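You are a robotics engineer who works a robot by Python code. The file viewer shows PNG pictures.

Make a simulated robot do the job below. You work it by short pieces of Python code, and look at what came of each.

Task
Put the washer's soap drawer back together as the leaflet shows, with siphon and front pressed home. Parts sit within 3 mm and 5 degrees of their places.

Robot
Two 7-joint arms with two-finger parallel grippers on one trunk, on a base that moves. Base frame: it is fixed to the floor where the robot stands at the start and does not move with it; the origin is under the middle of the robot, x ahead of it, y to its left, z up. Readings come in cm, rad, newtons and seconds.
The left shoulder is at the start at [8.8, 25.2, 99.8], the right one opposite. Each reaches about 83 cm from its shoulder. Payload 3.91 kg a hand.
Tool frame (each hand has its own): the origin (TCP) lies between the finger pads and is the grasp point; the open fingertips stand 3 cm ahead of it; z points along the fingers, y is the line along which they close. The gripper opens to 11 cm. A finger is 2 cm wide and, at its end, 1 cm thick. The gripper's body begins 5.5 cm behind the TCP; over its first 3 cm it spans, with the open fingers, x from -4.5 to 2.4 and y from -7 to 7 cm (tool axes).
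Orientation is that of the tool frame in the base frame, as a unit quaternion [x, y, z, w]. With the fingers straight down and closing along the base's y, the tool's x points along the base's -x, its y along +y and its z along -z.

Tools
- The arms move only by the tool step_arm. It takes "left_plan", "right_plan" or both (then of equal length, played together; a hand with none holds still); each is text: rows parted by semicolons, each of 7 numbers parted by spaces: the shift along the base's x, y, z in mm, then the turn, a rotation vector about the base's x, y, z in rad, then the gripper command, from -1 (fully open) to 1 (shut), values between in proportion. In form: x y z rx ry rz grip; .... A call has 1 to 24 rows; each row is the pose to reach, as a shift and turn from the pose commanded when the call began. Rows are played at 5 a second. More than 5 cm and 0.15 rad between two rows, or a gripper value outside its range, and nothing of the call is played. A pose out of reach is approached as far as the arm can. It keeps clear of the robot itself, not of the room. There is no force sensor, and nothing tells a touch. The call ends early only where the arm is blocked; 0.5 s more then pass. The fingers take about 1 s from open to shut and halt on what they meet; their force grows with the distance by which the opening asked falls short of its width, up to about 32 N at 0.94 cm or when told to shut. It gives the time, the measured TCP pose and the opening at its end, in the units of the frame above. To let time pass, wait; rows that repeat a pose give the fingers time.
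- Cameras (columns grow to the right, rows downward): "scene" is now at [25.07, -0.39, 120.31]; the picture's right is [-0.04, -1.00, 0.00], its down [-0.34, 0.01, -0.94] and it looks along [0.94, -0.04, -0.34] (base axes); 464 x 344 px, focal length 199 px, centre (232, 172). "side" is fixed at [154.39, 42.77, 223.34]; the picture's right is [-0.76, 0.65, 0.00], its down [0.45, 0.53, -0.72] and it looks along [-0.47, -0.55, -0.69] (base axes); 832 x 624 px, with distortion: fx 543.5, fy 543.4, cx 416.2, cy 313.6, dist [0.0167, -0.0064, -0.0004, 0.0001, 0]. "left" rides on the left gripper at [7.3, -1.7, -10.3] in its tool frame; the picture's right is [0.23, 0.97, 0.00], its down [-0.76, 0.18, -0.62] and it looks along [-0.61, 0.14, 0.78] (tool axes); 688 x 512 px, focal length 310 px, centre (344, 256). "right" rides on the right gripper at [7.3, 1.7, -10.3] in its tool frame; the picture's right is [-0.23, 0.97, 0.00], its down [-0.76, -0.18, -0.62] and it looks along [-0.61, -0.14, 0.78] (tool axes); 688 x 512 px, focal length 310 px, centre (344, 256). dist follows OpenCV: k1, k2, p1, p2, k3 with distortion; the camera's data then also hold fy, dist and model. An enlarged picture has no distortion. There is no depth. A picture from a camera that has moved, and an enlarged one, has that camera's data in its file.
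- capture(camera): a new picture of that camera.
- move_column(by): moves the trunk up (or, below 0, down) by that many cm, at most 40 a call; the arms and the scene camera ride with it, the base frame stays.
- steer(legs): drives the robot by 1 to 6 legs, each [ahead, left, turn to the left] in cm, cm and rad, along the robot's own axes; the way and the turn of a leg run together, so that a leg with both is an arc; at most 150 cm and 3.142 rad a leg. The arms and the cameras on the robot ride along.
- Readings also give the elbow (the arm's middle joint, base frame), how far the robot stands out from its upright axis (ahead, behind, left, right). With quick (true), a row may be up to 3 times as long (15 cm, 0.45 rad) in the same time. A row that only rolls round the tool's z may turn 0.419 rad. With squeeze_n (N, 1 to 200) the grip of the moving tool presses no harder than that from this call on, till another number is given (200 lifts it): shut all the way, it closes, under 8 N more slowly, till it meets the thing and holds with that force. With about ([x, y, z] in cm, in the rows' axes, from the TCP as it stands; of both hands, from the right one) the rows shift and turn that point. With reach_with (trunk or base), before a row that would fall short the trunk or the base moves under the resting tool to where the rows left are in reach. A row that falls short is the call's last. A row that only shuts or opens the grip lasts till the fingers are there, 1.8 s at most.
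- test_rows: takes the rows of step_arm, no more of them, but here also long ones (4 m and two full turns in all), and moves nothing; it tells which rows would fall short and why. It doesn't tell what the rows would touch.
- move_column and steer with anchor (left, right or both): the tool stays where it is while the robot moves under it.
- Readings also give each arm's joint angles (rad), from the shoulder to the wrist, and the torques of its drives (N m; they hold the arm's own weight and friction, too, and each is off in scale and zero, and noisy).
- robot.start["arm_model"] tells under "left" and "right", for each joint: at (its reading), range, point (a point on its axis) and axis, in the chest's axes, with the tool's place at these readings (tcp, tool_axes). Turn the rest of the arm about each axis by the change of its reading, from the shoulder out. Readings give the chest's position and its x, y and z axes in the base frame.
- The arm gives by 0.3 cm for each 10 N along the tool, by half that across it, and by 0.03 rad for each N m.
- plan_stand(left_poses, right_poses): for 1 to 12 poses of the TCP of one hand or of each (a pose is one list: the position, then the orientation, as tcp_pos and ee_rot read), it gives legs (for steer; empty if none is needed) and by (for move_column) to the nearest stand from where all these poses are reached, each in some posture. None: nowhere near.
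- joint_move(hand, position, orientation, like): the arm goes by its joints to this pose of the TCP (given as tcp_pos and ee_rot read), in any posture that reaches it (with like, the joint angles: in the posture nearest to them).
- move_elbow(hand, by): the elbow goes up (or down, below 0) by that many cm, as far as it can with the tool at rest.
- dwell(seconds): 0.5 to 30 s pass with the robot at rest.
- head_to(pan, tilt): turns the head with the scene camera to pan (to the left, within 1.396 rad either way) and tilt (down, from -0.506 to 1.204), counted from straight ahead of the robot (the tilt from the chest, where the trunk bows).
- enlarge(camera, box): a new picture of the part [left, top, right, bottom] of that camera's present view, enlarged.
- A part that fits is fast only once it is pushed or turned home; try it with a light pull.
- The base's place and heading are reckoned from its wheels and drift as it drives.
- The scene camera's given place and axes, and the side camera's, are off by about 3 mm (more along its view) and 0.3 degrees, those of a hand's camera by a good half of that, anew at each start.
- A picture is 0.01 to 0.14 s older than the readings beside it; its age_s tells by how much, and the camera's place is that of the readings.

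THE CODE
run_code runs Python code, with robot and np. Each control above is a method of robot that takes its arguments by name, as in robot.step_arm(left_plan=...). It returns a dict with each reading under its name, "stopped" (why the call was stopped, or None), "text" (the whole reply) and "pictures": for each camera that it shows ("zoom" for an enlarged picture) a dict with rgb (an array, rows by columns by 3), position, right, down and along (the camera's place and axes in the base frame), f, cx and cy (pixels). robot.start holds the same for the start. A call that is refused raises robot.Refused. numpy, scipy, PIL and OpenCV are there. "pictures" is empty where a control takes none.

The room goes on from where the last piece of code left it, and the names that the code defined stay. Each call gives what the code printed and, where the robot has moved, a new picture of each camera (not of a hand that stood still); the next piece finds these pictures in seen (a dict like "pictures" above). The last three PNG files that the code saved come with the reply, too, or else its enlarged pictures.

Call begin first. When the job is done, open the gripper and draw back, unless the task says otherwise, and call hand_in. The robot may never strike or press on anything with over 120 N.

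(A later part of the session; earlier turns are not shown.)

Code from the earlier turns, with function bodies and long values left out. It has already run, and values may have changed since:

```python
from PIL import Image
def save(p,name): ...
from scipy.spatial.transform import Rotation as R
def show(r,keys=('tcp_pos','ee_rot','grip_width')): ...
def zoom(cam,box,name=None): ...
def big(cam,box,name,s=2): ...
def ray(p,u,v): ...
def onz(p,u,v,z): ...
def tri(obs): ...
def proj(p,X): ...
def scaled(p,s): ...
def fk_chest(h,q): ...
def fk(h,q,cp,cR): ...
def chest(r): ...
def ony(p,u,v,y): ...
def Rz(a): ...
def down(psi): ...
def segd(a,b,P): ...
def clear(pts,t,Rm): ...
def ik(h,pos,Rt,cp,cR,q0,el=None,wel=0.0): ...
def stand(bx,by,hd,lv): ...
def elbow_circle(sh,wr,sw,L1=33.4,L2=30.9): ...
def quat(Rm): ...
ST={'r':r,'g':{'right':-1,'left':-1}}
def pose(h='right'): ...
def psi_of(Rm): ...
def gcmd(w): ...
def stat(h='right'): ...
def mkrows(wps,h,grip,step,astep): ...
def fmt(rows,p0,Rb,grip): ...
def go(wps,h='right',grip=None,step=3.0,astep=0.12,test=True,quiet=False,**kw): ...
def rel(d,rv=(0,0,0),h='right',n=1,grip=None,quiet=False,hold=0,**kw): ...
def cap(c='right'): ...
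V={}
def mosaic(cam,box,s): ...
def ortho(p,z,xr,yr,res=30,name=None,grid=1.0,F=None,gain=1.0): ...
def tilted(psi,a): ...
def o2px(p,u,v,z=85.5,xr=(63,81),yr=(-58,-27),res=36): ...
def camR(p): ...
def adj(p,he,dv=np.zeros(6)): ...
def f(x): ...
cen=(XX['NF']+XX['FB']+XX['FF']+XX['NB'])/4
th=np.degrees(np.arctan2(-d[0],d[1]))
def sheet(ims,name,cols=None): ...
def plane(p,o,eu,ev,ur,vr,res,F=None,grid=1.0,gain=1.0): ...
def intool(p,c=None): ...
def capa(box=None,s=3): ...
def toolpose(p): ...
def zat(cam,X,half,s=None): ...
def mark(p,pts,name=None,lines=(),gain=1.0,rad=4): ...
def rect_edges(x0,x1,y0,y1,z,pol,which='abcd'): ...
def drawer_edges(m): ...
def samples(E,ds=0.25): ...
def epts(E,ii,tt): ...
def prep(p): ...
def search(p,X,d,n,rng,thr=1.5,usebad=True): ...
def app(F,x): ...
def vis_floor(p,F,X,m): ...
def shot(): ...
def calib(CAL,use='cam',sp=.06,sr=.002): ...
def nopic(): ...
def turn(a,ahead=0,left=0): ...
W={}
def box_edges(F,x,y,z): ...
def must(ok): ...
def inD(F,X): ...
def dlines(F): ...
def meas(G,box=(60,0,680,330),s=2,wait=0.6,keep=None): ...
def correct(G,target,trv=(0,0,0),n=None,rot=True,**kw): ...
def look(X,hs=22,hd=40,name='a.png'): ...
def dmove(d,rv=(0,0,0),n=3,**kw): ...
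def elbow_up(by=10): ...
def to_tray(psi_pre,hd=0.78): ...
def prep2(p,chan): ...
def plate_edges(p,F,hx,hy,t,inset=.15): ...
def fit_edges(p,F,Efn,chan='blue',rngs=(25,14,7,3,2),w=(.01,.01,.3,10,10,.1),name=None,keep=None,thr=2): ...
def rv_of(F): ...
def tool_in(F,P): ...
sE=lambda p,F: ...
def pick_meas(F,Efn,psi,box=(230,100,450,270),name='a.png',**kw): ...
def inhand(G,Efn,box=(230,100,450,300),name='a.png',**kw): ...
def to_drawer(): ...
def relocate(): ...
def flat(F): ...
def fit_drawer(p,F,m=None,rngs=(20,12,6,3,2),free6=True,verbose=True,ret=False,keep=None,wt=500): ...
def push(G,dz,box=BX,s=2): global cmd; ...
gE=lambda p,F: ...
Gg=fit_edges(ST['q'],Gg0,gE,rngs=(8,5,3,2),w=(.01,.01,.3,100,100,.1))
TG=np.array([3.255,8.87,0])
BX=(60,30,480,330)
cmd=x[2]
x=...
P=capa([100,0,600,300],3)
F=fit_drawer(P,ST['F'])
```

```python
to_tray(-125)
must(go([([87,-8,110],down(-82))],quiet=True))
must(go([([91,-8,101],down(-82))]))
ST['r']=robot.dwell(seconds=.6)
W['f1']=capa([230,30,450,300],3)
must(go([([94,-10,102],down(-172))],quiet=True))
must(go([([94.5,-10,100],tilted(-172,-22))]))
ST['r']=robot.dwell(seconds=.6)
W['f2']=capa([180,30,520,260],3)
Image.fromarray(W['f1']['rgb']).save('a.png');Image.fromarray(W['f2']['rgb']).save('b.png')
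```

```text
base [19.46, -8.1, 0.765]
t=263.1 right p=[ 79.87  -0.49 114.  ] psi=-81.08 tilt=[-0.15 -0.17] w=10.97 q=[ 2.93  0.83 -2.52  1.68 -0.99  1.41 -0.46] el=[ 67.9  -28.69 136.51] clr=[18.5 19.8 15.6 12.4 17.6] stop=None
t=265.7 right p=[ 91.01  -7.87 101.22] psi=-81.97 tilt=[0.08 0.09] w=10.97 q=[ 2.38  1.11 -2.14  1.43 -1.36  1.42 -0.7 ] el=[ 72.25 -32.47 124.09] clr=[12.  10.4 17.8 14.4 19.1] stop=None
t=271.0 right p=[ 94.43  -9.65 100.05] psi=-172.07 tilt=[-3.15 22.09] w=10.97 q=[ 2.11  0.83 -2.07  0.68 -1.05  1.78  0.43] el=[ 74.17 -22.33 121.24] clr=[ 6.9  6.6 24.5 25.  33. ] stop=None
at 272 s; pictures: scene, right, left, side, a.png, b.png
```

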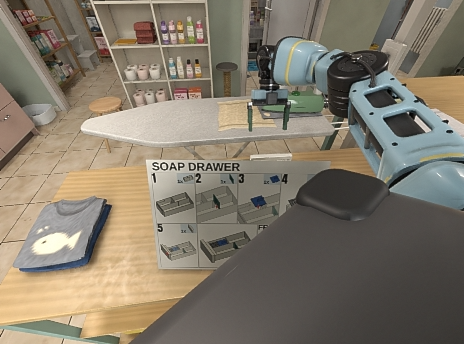

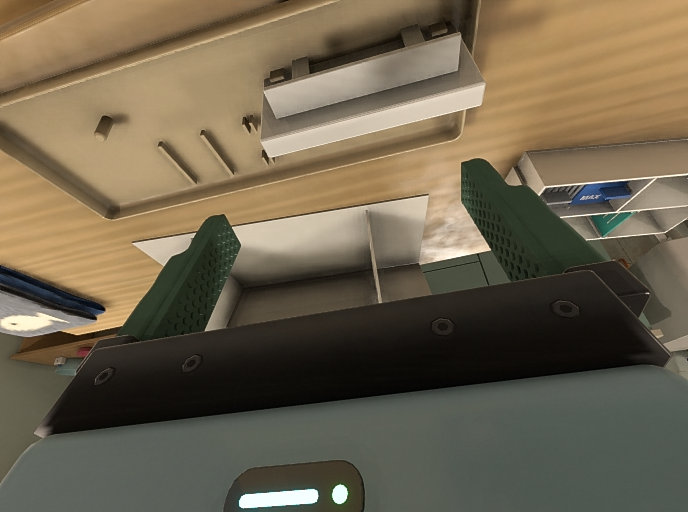

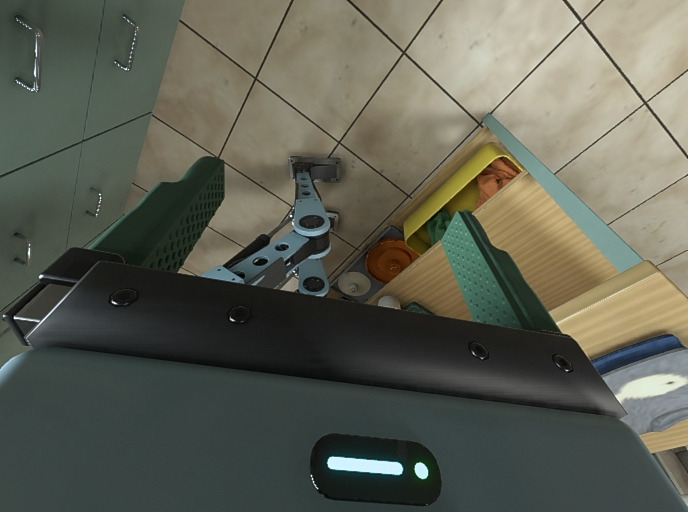

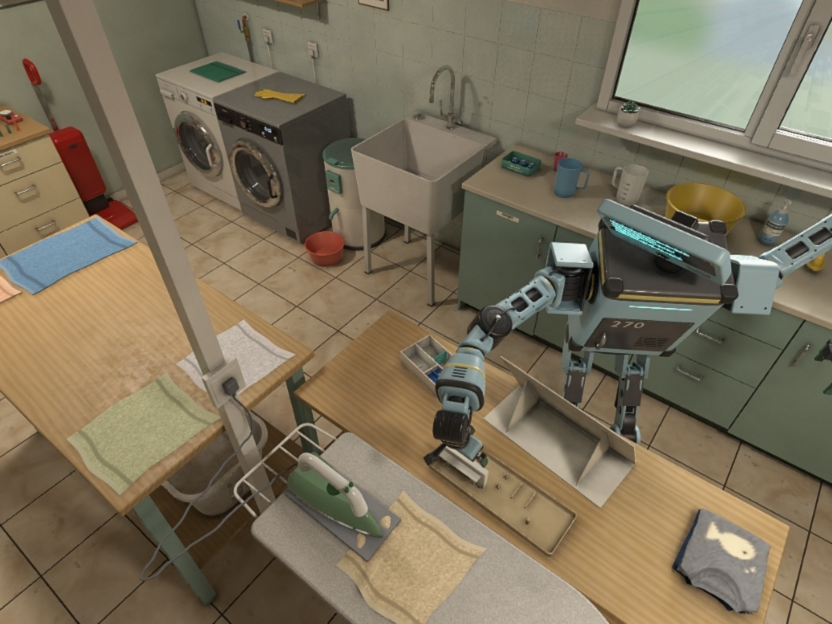

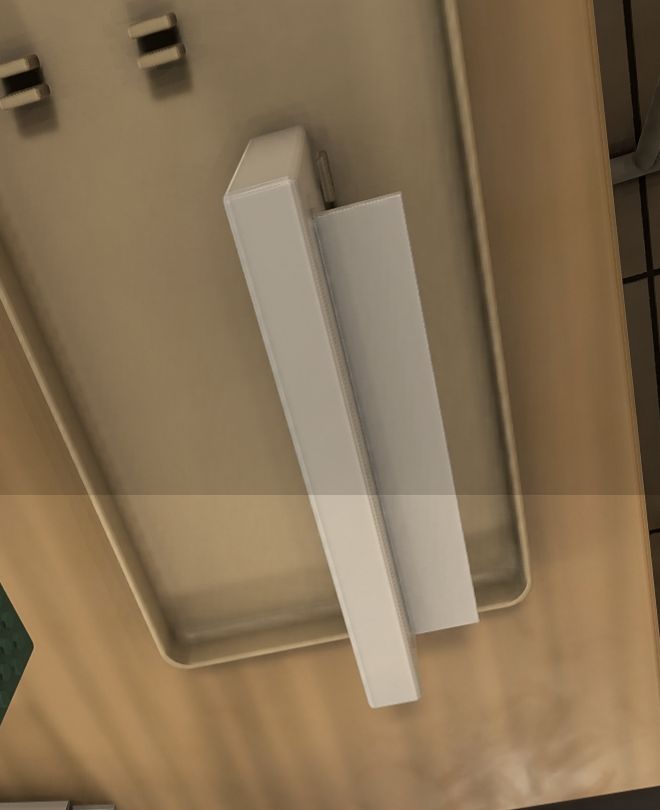

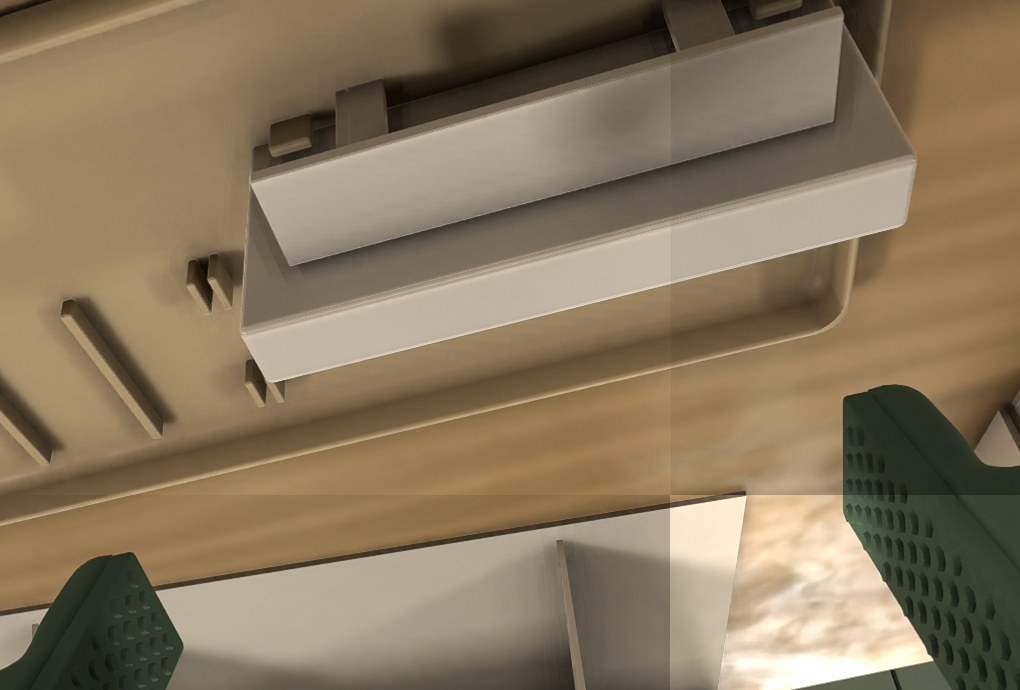

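```python
FP={}
for n,a,b in(('pf',(224,199),(272,383)),('pb',(298,181),(242,334)),('mf',(370,709),(906,224)),('mb',(420,700),(916,160)),('lpi',(316,218),(291,266)),('lpo',(401,197),(252,183)),('lmo',(479,621),(843,20))):
    FP[n],e=tri([(W['f1'],*a),(W['f2'],*b)]);print(n,FP[n],e)
c=(FP['pb']+FP['mb'])/2;ex=FP['pb']-FP['mb']+FP['pf']-FP['mf'];a=np.degrees(np.arctan2(ex[1],ex[0]))
Ff=(c,Rz(a));print(c,a)   # origin: middle of the top back edge; X along, Y toward the face, as in the drawer's frame
for n in FP: print(n,Ff[1].T@(FP[n]-c))
must(go([([93,-5,101],down(-130))],quiet=True))
must(go([([91,3,96],tilted(-82,-15))]))
ST['r']=robot.dwell(seconds=.6)
W['f3']=capa([250,130,420,290],4)
Image.fromarray(W['f3']['rgb']).save('a.png')
```

```text
pf [88.64 -4.99 88.03] [0.029, 0.029]
pb [90.36 -4.76 88.21] [0.021, 0.021]
mf [ 90.79 -20.37  87.96] [0.063, 0.063]
mb [ 92.43 -20.03  88.1 ] [0.059, 0.059]
lpi [90.59 -5.96 86.26] [0.016, 0.016]
lpo [92.72 -5.67 86.23] [0.044, 0.044]
lmo [ 94.54 -18.41  86.32] [0.016, 0.016]
[ 91.4  -12.39  88.16] 97.83688360069917
pf [ 7.71  1.72 -0.13]
pb [ 7.71 -0.02  0.06]
mf [-7.82  1.69 -0.2 ]
mb [-7.71  0.02 -0.06]
lpi [ 6.49 -0.08 -1.9 ]
lpo [ 6.48 -2.23 -1.92]
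lmo [-6.39 -2.29 -1.84]
t=275.7 right p=[91.04  3.09 95.7 ] psi=-81.26 tilt=[-14.86  -1.79] w=10.97 q=[ 2.14  0.66 -2.09  1.06 -1.39  1.51 -0.62] el=[ 73.83 -16.9  121.43] clr=[ 7.   6.9 18.3 15.9 19.5] stop=None
at 276 s; pictures: scene, right, side, a.png
```

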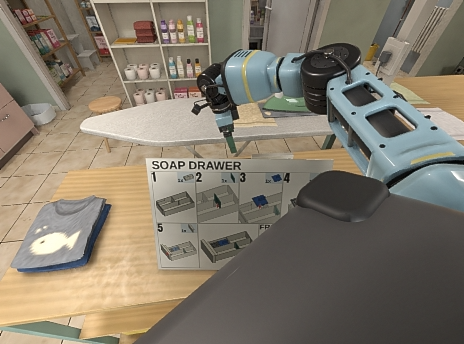

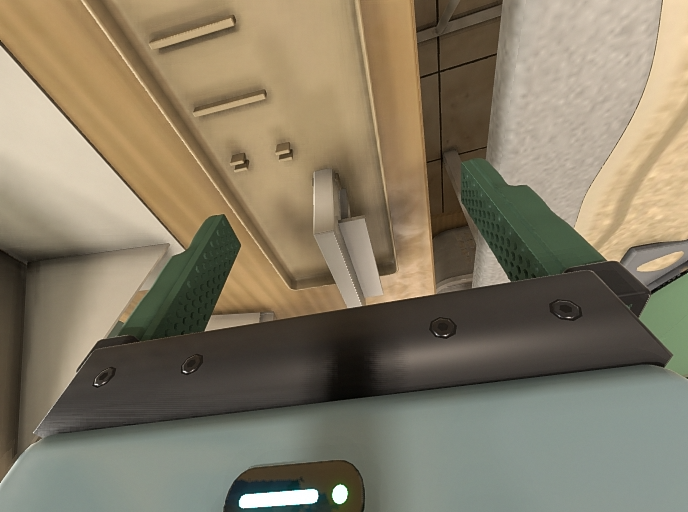

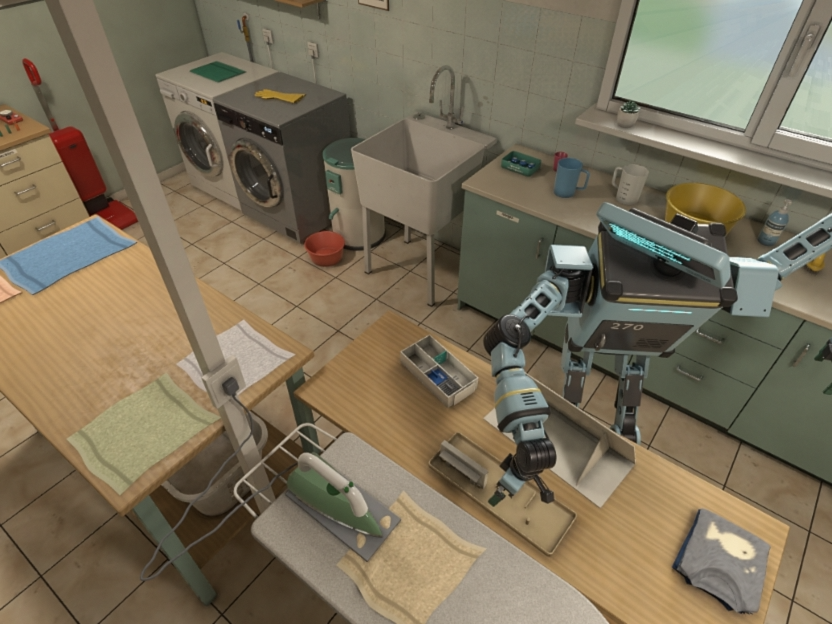

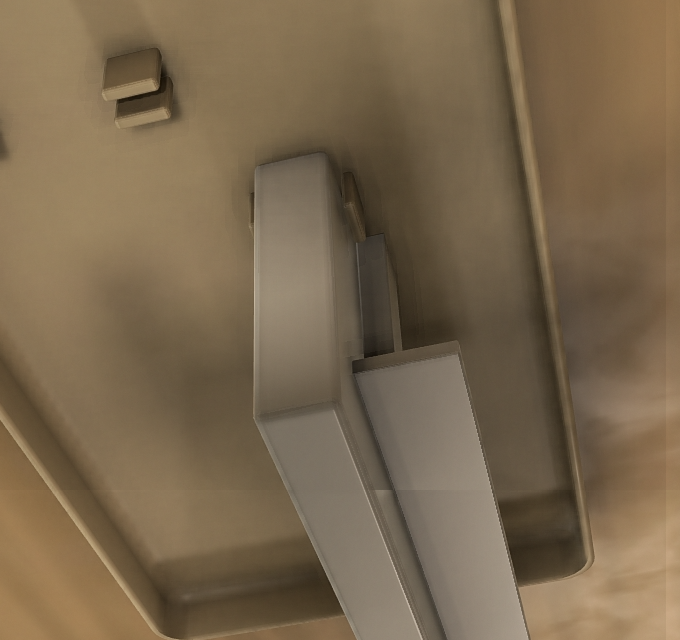

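```python
Ff=(inD(Ff,[-0.02,-0.04,-0.06]),Ff[1])
a=plane(W['f3'],[7.8,0,0],[0,-1,0],[0,0,1],(-2.5,3),(-8.5,1),70,Ff,grid=.5,gain=1.5)
b=plane(W['f3'],[5.1,0,0],[0,-1,0],[0,0,1],(-2.5,3),(-8.5,1),70,Ff,grid=.5,gain=1.8)
c=plane(W['f3'],[6.5,0,0],[0,-1,0],[0,0,1],(-2.5,3),(-8.5,1),70,Ff,grid=.5,gain=1.5)
sheet([a,c,b],'a.png')
sz=zat('side',inD(Ff,[0,0,-4]),50)
sheet([plane(W['f2'],[0,-0.75,0],[1,0,0],[0,0,1],(-8.5,8.5),(-8.5,-3),70,Ff,grid=.5,gain=1.8),plane(sz,[0,-0.75,0],[1,0,0],[0,0,1],(-9.5,9.5),(-8.5,1),60,Ff,grid=1,gain=1.8)],'b.png',1)
sheet([plane(V['m3a'],[0,13.37,0],[1,0,0],[0,0,1],(-6,6),(-6,.5),60,(cen,Rz(th)),grid=.5,gain=1.2),ortho(V['m3a'],-0.3,(-6,6),(11.5,15),60,F=(cen,Rz(th)),grid=.5).transpose(1,0,2)],'c.png',1)
```

```text
at 276 s; pictures: a.png, b.png, c.png
```

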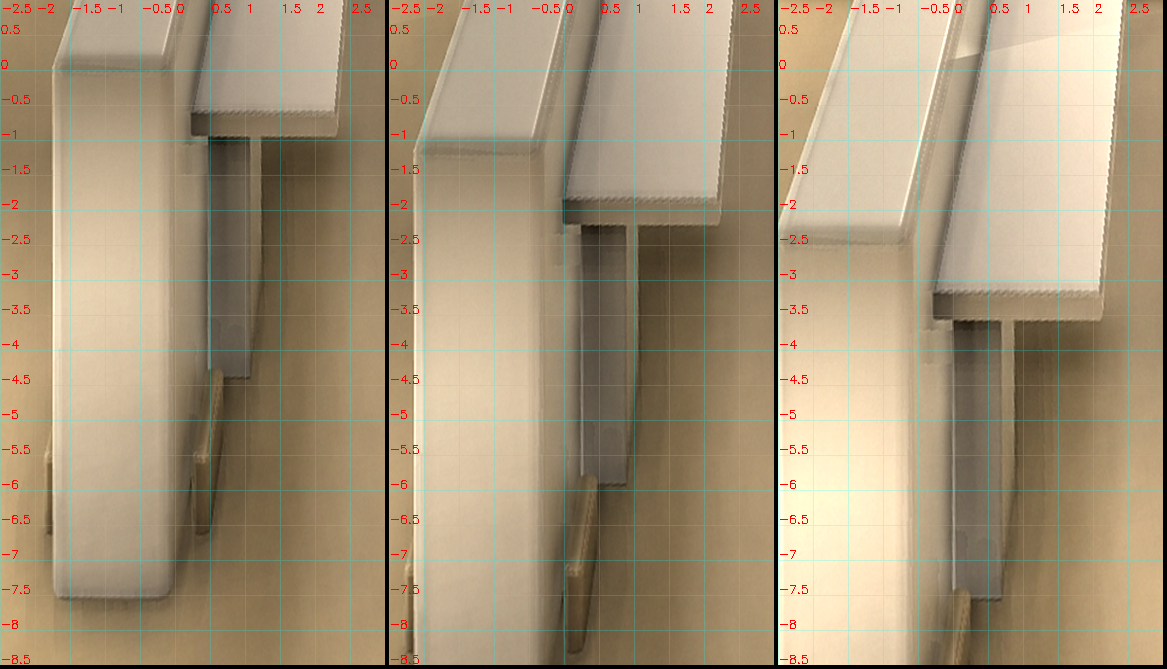

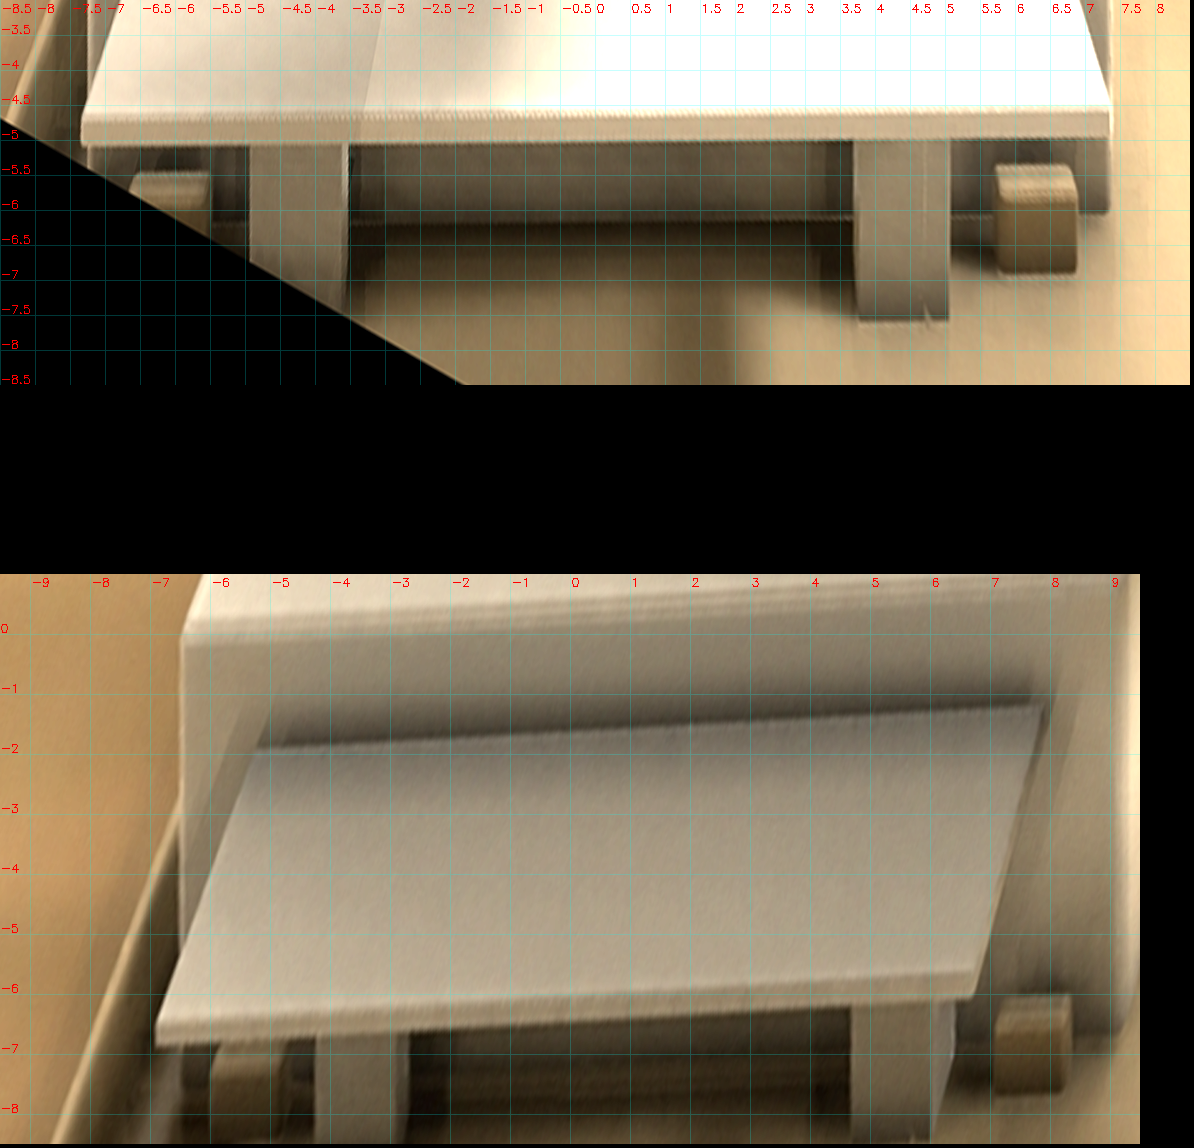

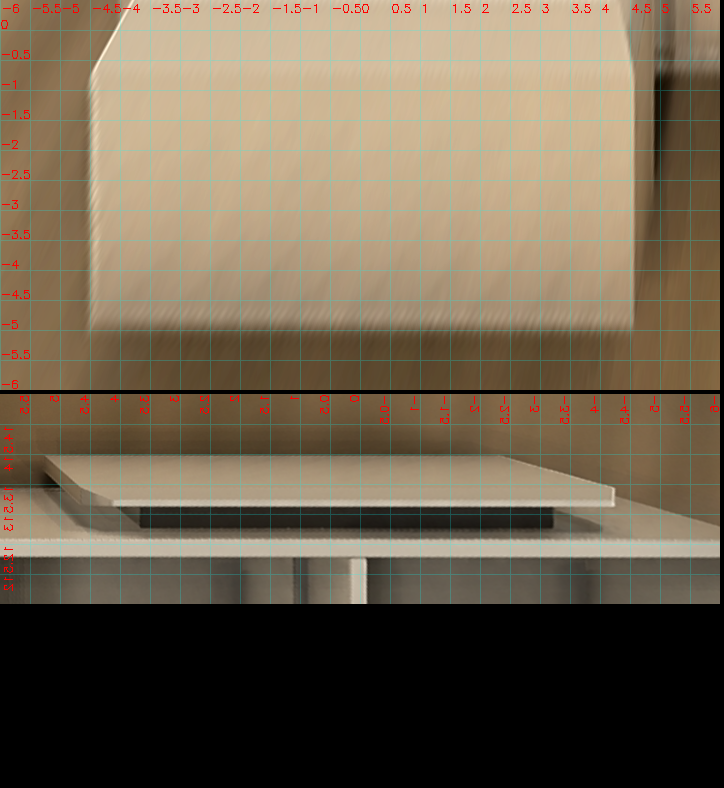

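```python
def fE(p,F):
    c=F[1].T@(np.array(p['position'])-F[0])
    E=[([-7.4,1.77,-.06],[7.4,1.77,-.06],[0,-1,0]),([-6.3,-2.2,-1.87],[6.3,-2.2,-1.87],[0,1,0]),
       ([-6.5,-2.05,-1.87],[-6.5,-.7,-1.87],[1,0,0]),([-7.76,.25,-.06],[-7.76,1.55,-.06],[1,0,0])]
    z=-2.19 if c[0]>6.5 else -1.87
    E.append(([6.5,-2.05,z],[6.5,-.8,z],[-1,0,0]))
    if c[0]<7.7: E.append(([7.76,.25,-.06],[7.76,1.55,-.06],[-1,0,0]))
    return [np.array(e,float) for e in E]
WF=dict(w=(.01,.01,.3,300,300,.1),rngs=(14,7,3,2),thr=1.5)
G=fit_edges(W['f1'],Ff,fE,name='b.png',**WF);print(Ff[0],rv_of(G))
Ff=G
Rf=Ff[1]@down(180)
must(go([(inD(Ff,[1,.89,11]),down(-82.2))],grip=gcmd(4.0),quiet=True))
elbow_up(8)
must(go([(inD(Ff,[1,.89,6]),down(-82.2))]))
Ff,x,Rr=pick_meas(Ff,fE,180,box=(230,0,450,300),**WF)
```

```text
fit [ 91.45 -12.36  88.24] n 367 per edge [177 143  16  16  15] med 0.06
[ 91.44 -12.41  88.1 ] [-0.1  -0.24 98.13]
t=280.3 right p=[ 90.2  -11.48  94.24] psi=-82.14 tilt=[-0.05 -0.41] w=4.03 q=[ 2.47  1.17 -2.4   1.52 -1.35  1.23 -0.72] el=[ 71.97 -34.38 122.98] clr=[11.9  8.  16.4 14.4 17.5] stop=None
  fit [ 91.42 -12.28  88.11] n 297 per edge [185  81   0  16  15] med 0.05
  part rot [ 0.07 -0.07 98.17] tool in part [0.87 1.05 6.07] [-0.14  0.16 -0.29]
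at 281 s; pictures: scene, right, side, b.png, a.png
```

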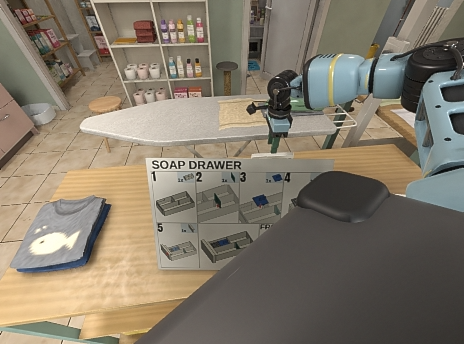

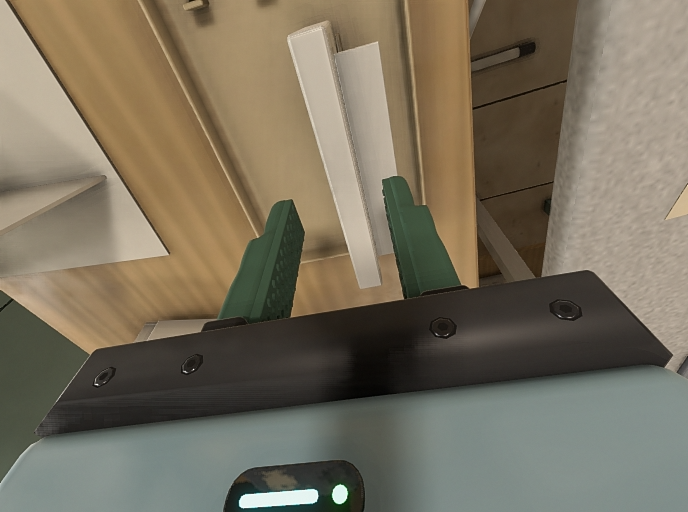

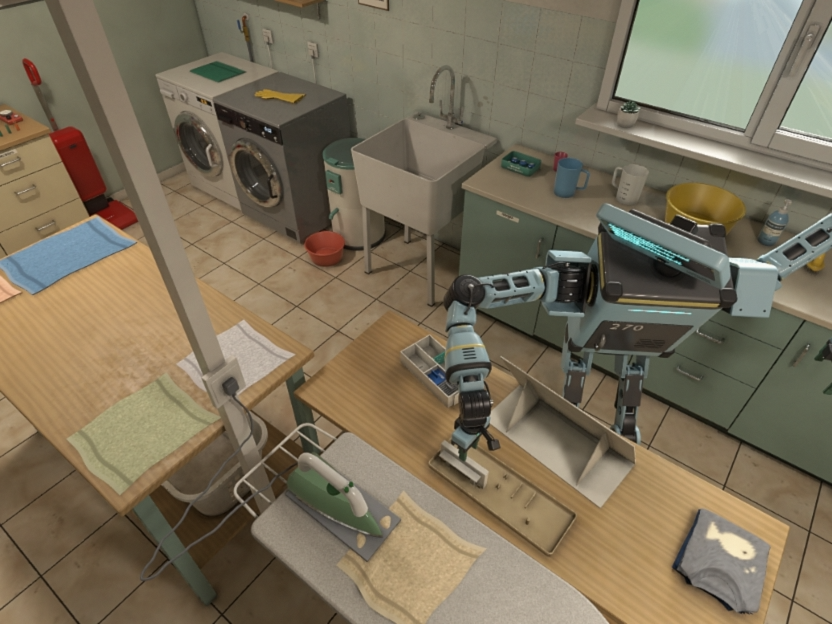

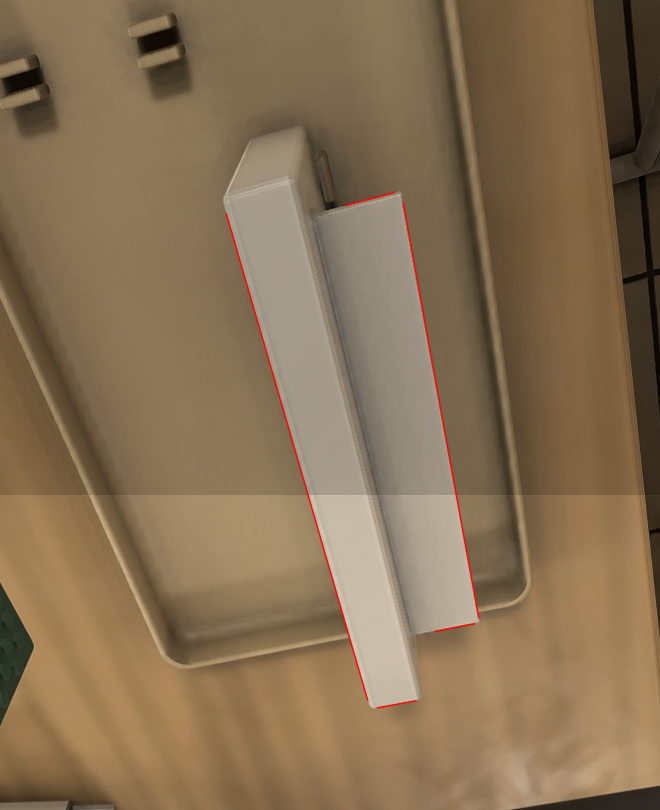

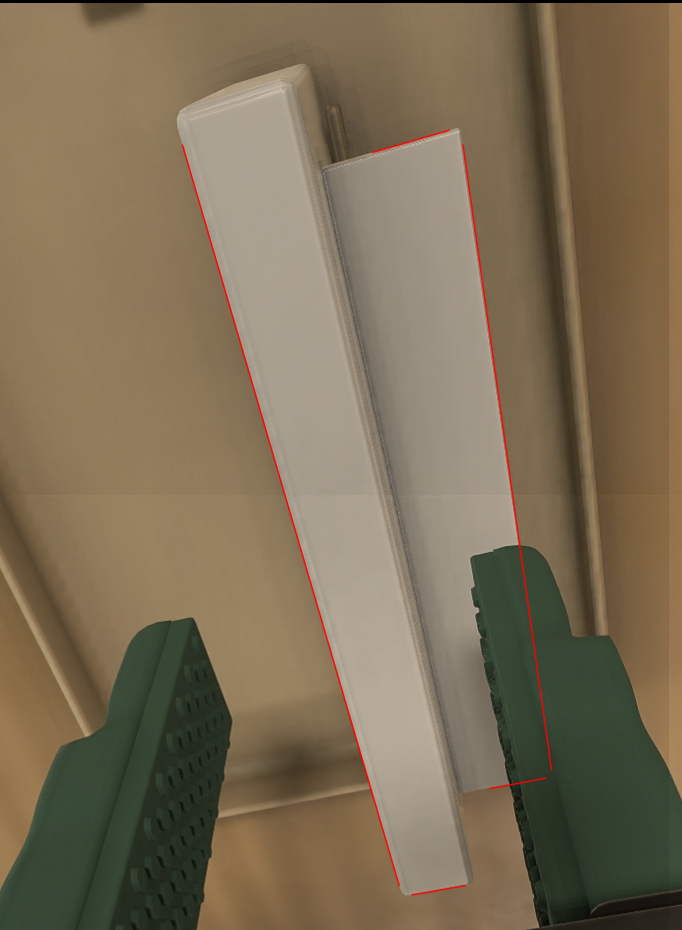

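```python
dR=Ff[1]@down(180)@(Ff[1]@Rr).T
rel(Ff[1]@(np.array([0.5,0.89,3.0])-x),R.from_matrix(dR).as_rotvec()*.7,n=4)
Ff,x,Rr=pick_meas(Ff,fE,180,box=(230,0,450,320),**WF)
rel(Ff[1]@(np.array([0.5,0.89,1.3])-x),n=3)
Ff,x,Rr=pick_meas(Ff,fE,180,box=(230,0,450,320),**WF)
save(zat('side',inD(Ff,[0,0,-1]),45),'b.png')
```

```text
t=282.2 right p=[ 90.82 -11.74  90.97] psi=-81.65 tilt=[0.07 0.09] w=4.03 q=[ 2.2   1.18 -2.19  1.45 -1.42  1.2  -0.74] el=[ 72.32 -34.2  120.69] clr=[10.7  6.4 16.9 16.  18.4] stop=None
  fit [ 91.4  -12.34  88.1 ] n 251 per edge [160  65  11   0  15] med 0.06
  part rot [ 0.06 -0.25 98.17] tool in part [0.58 0.74 2.94] [0.23 0.03 0.24]
t=283.7 right p=[ 90.66 -11.84  89.37] psi=-81.56 tilt=[0.24 0.1 ] w=4.03 q=[ 2.15  1.19 -2.15  1.45 -1.44  1.18 -0.74] el=[ 72.19 -34.19 119.5 ] clr=[10.   5.8 16.8 16.7 18.7] stop=None
  fit [ 91.37 -12.33  88.17] n 214 per edge [144  46   8   0  15] med 0.07
  part rot [-0.02 -0.26 98.14] tool in part [0.54 0.85 1.3 ] [ 0.24 -0.02  0.23]
at 284 s; pictures: scene, right, side, a.png, b.png
```

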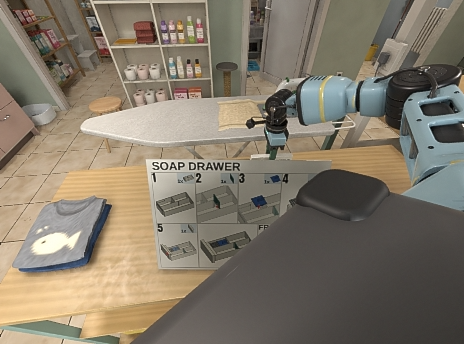

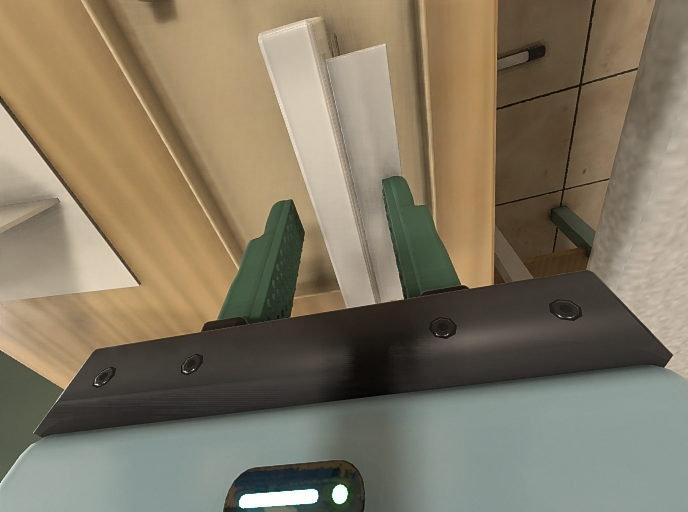

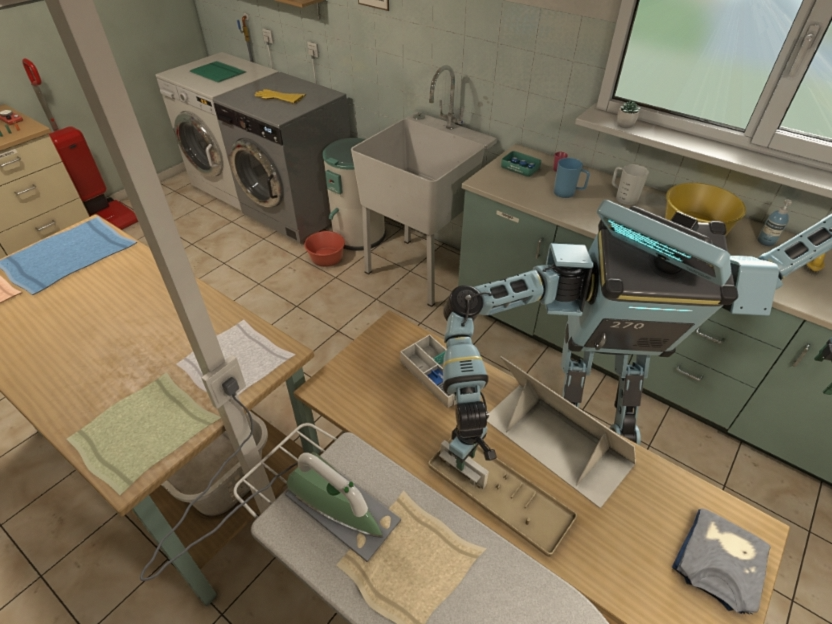

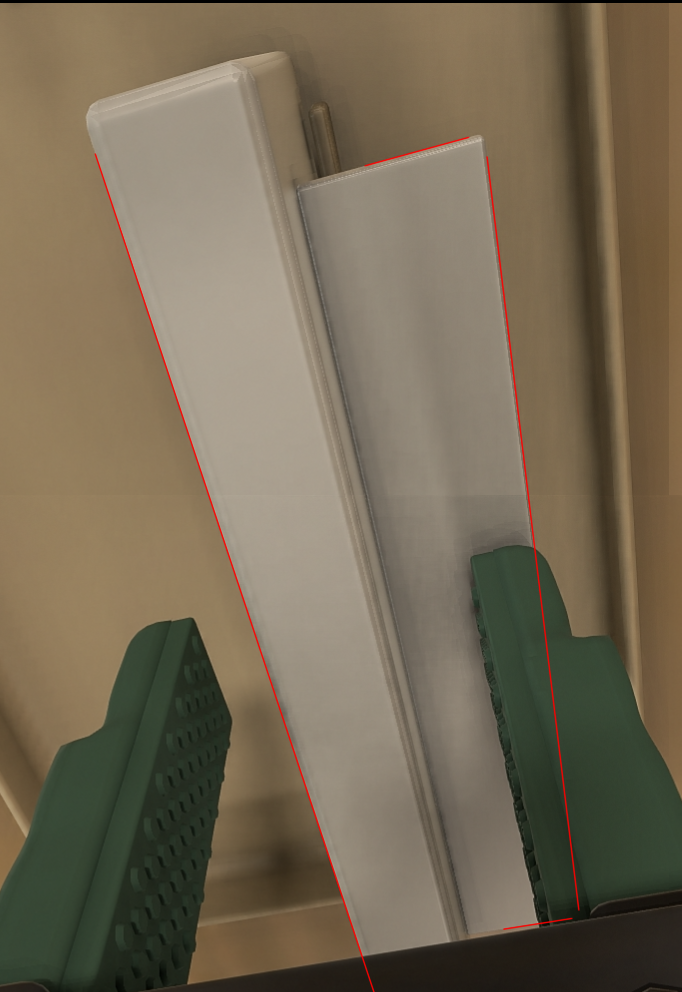

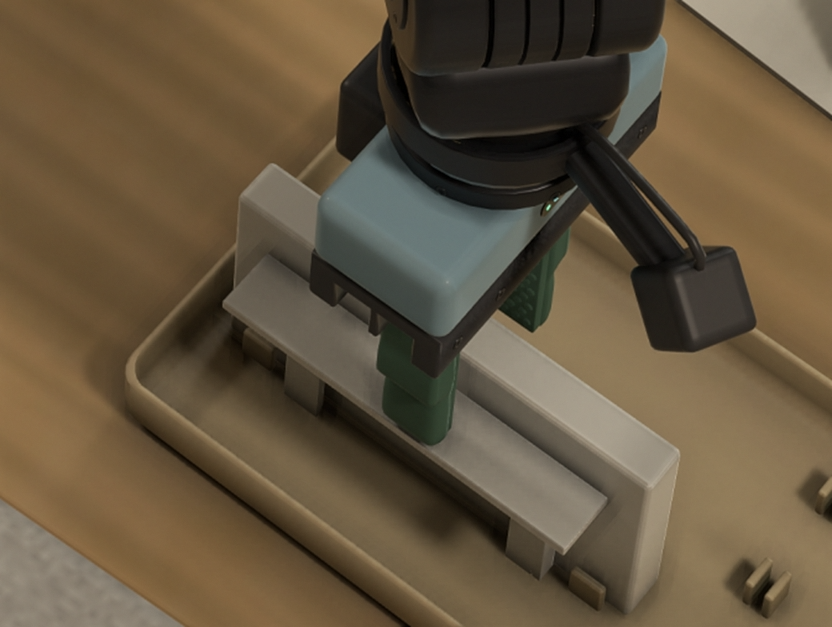

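```python
Gf0=(-Rr.T@x,Rr.T)
rel([0,0,0],grip=1,hold=5)
rel([0,0,4],n=6)
Gf=inhand(Gf0,fE,box=(230,0,450,320),rngs=(10,5,3,2),w=(.01,.01,.3,100,100,.1),thr=1.5)
print(Gf0[0],Gf[0],np.degrees(R.from_matrix(Gf0[1]@down(180)).as_rotvec()),np.degrees(R.from_matrix(Gf[1]@down(180)).as_rotvec()))
save(zat('side',pose()[0]-[0,0,5],50),'b.png')
```

```text
t=286.1 right p=[ 90.64 -11.85  89.38] psi=-81.56 tilt=[0.32 0.02] w=1.65 q=[ 2.15  1.19 -2.15  1.45 -1.44  1.18 -0.73] el=[ 72.25 -33.94 119.64] clr=[10.1  5.8 16.8 16.7 18.7] stop=None
t=287.7 right p=[ 90.59 -11.93  93.27] psi=-81.56 tilt=[0.32 0.02] w=1.65 q=[ 2.22  1.22 -2.11  1.49 -1.45  1.29 -0.73] el=[ 71.82 -35.15 120.56] clr=[11.2  7.1 16.7 14.9 17.8] stop=None
  fit [-0.54  0.94  1.25] n 259 per edge [115 117  12   0  15] med 0.06
[-0.55  0.86  1.3 ] [-0.54  0.94  1.25] [-0.24 -0.02  0.23] [ 0.72 -0.09  0.19]
at 288 s; pictures: scene, right, side, a.png, b.png
```

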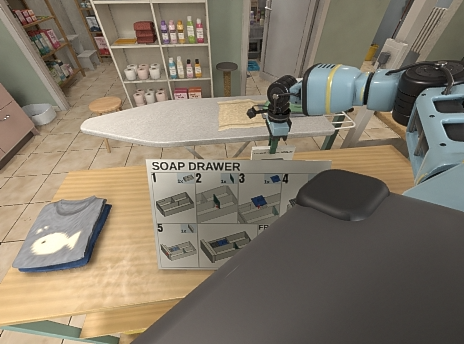

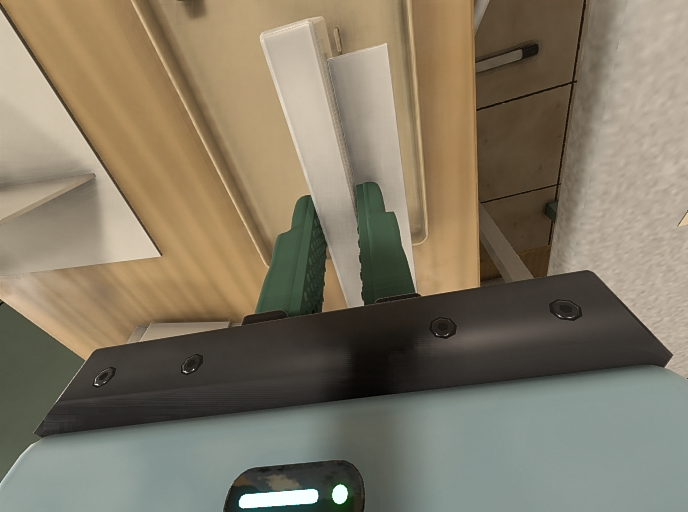

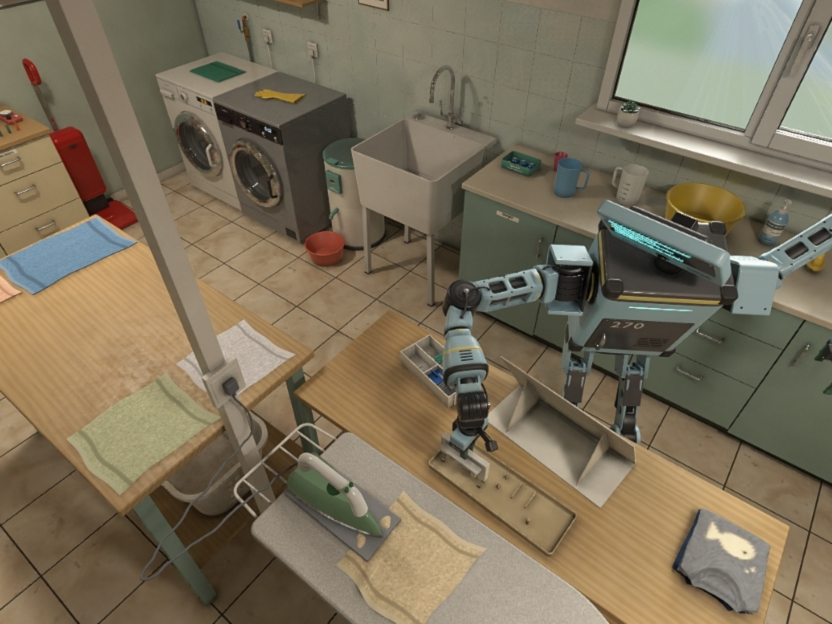

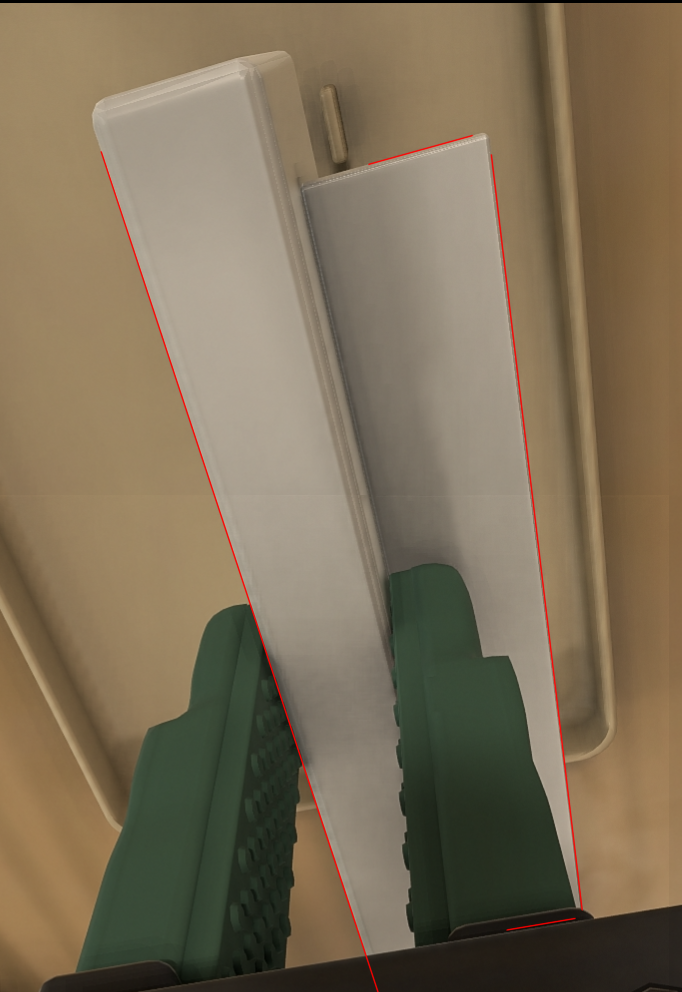

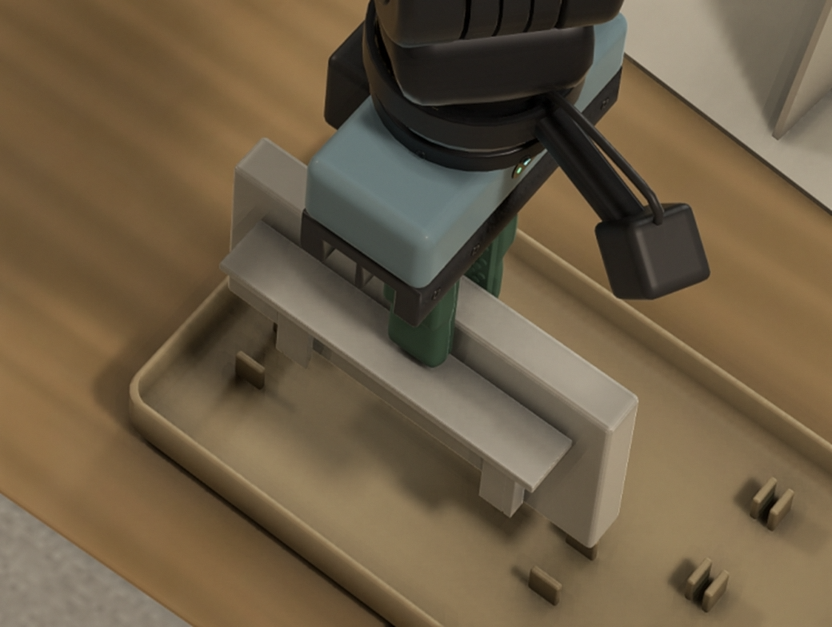

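```python
def fE2(p,F): return fE(p,F)+[np.array(([7.4,0.02,-7.48],[5.6,0.02,-7.48],[0,1,0]),float)]
Gp=fit_edges(intool(ST['P']),Gf0,fE2,rngs=(6,3,2),w=(.01,.01,.3,30,100,.1),thr=1.0);print('before',np.degrees(R.from_matrix(Gp[1]@down(180)).as_rotvec()))
Gf=fit_edges(ST['q'],(Gf[0],Gf0[1]),fE2,rngs=(8,5,3,2),w=(.01,.01,.3,30,100,.1),thr=1.0,name='b.png');print('after',np.degrees(R.from_matrix(Gf[1]@down(180)).as_rotvec()))
Image.open('b.png').crop((0,0,682,300)).save('b.png')
must(go([([90.5,-11,101],down(-81.6)),([87,-5,113],down(-100))],step=2.5))
to_drawer()
must(go([([77,-44,104],down(-170))],step=2.5))
relocate()
```

```text
fit [-0.55  0.85  1.3 ] n 222 per edge [144  47   8   0  15   7] med 0.07
before [-0.34 -0.06  0.23]
  fit [-0.54  0.94  1.26] n 265 per edge [115 115  14   0  15   6] med 0.06
after [ 0.63 -0.12  0.18]
t=290.8 right p=[ 86.93  -4.88 113.03] psi=-100.07 tilt=[-0.43 -0.21] w=1.64 q=[ 2.49  1.06 -1.94  1.48 -1.33  1.71 -0.24] el=[ 72.12 -31.33 127.42] clr=[13.6 14.3 19.7 16.  23.2] stop=None
base [19.88, -7.81, 0.008]
t=293.1 right p=[ 70.65 -51.88 113.09] psi=-143.38 tilt=[-0.36  0.  ] w=1.64 q=[ 2.49  1.06 -1.94  1.49 -1.33  1.71 -0.24] el=[ 41.76 -60.71 127.18] clr=[38.9 33.2 29.8 26.8 28.8] stop=None
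t=296.2 right p=[ 76.97 -43.85 103.67] psi=-170.24 tilt=[-0.01  0.11] w=1.64 q=[ 2.27  0.83 -1.96  1.37 -1.33  1.47  0.32] el=[ 48.53 -55.77 124.95] clr=[35.7 22.7 20.2 16.7 24. ] stop=None
  drawer [ 71.68 -42.79  85.58] [ 0.01 -0.19 -1.72] n 477 inl 474 cross 185 med 0.17
at 297 s; pictures: scene, right, left, side, b.png, a.png
```

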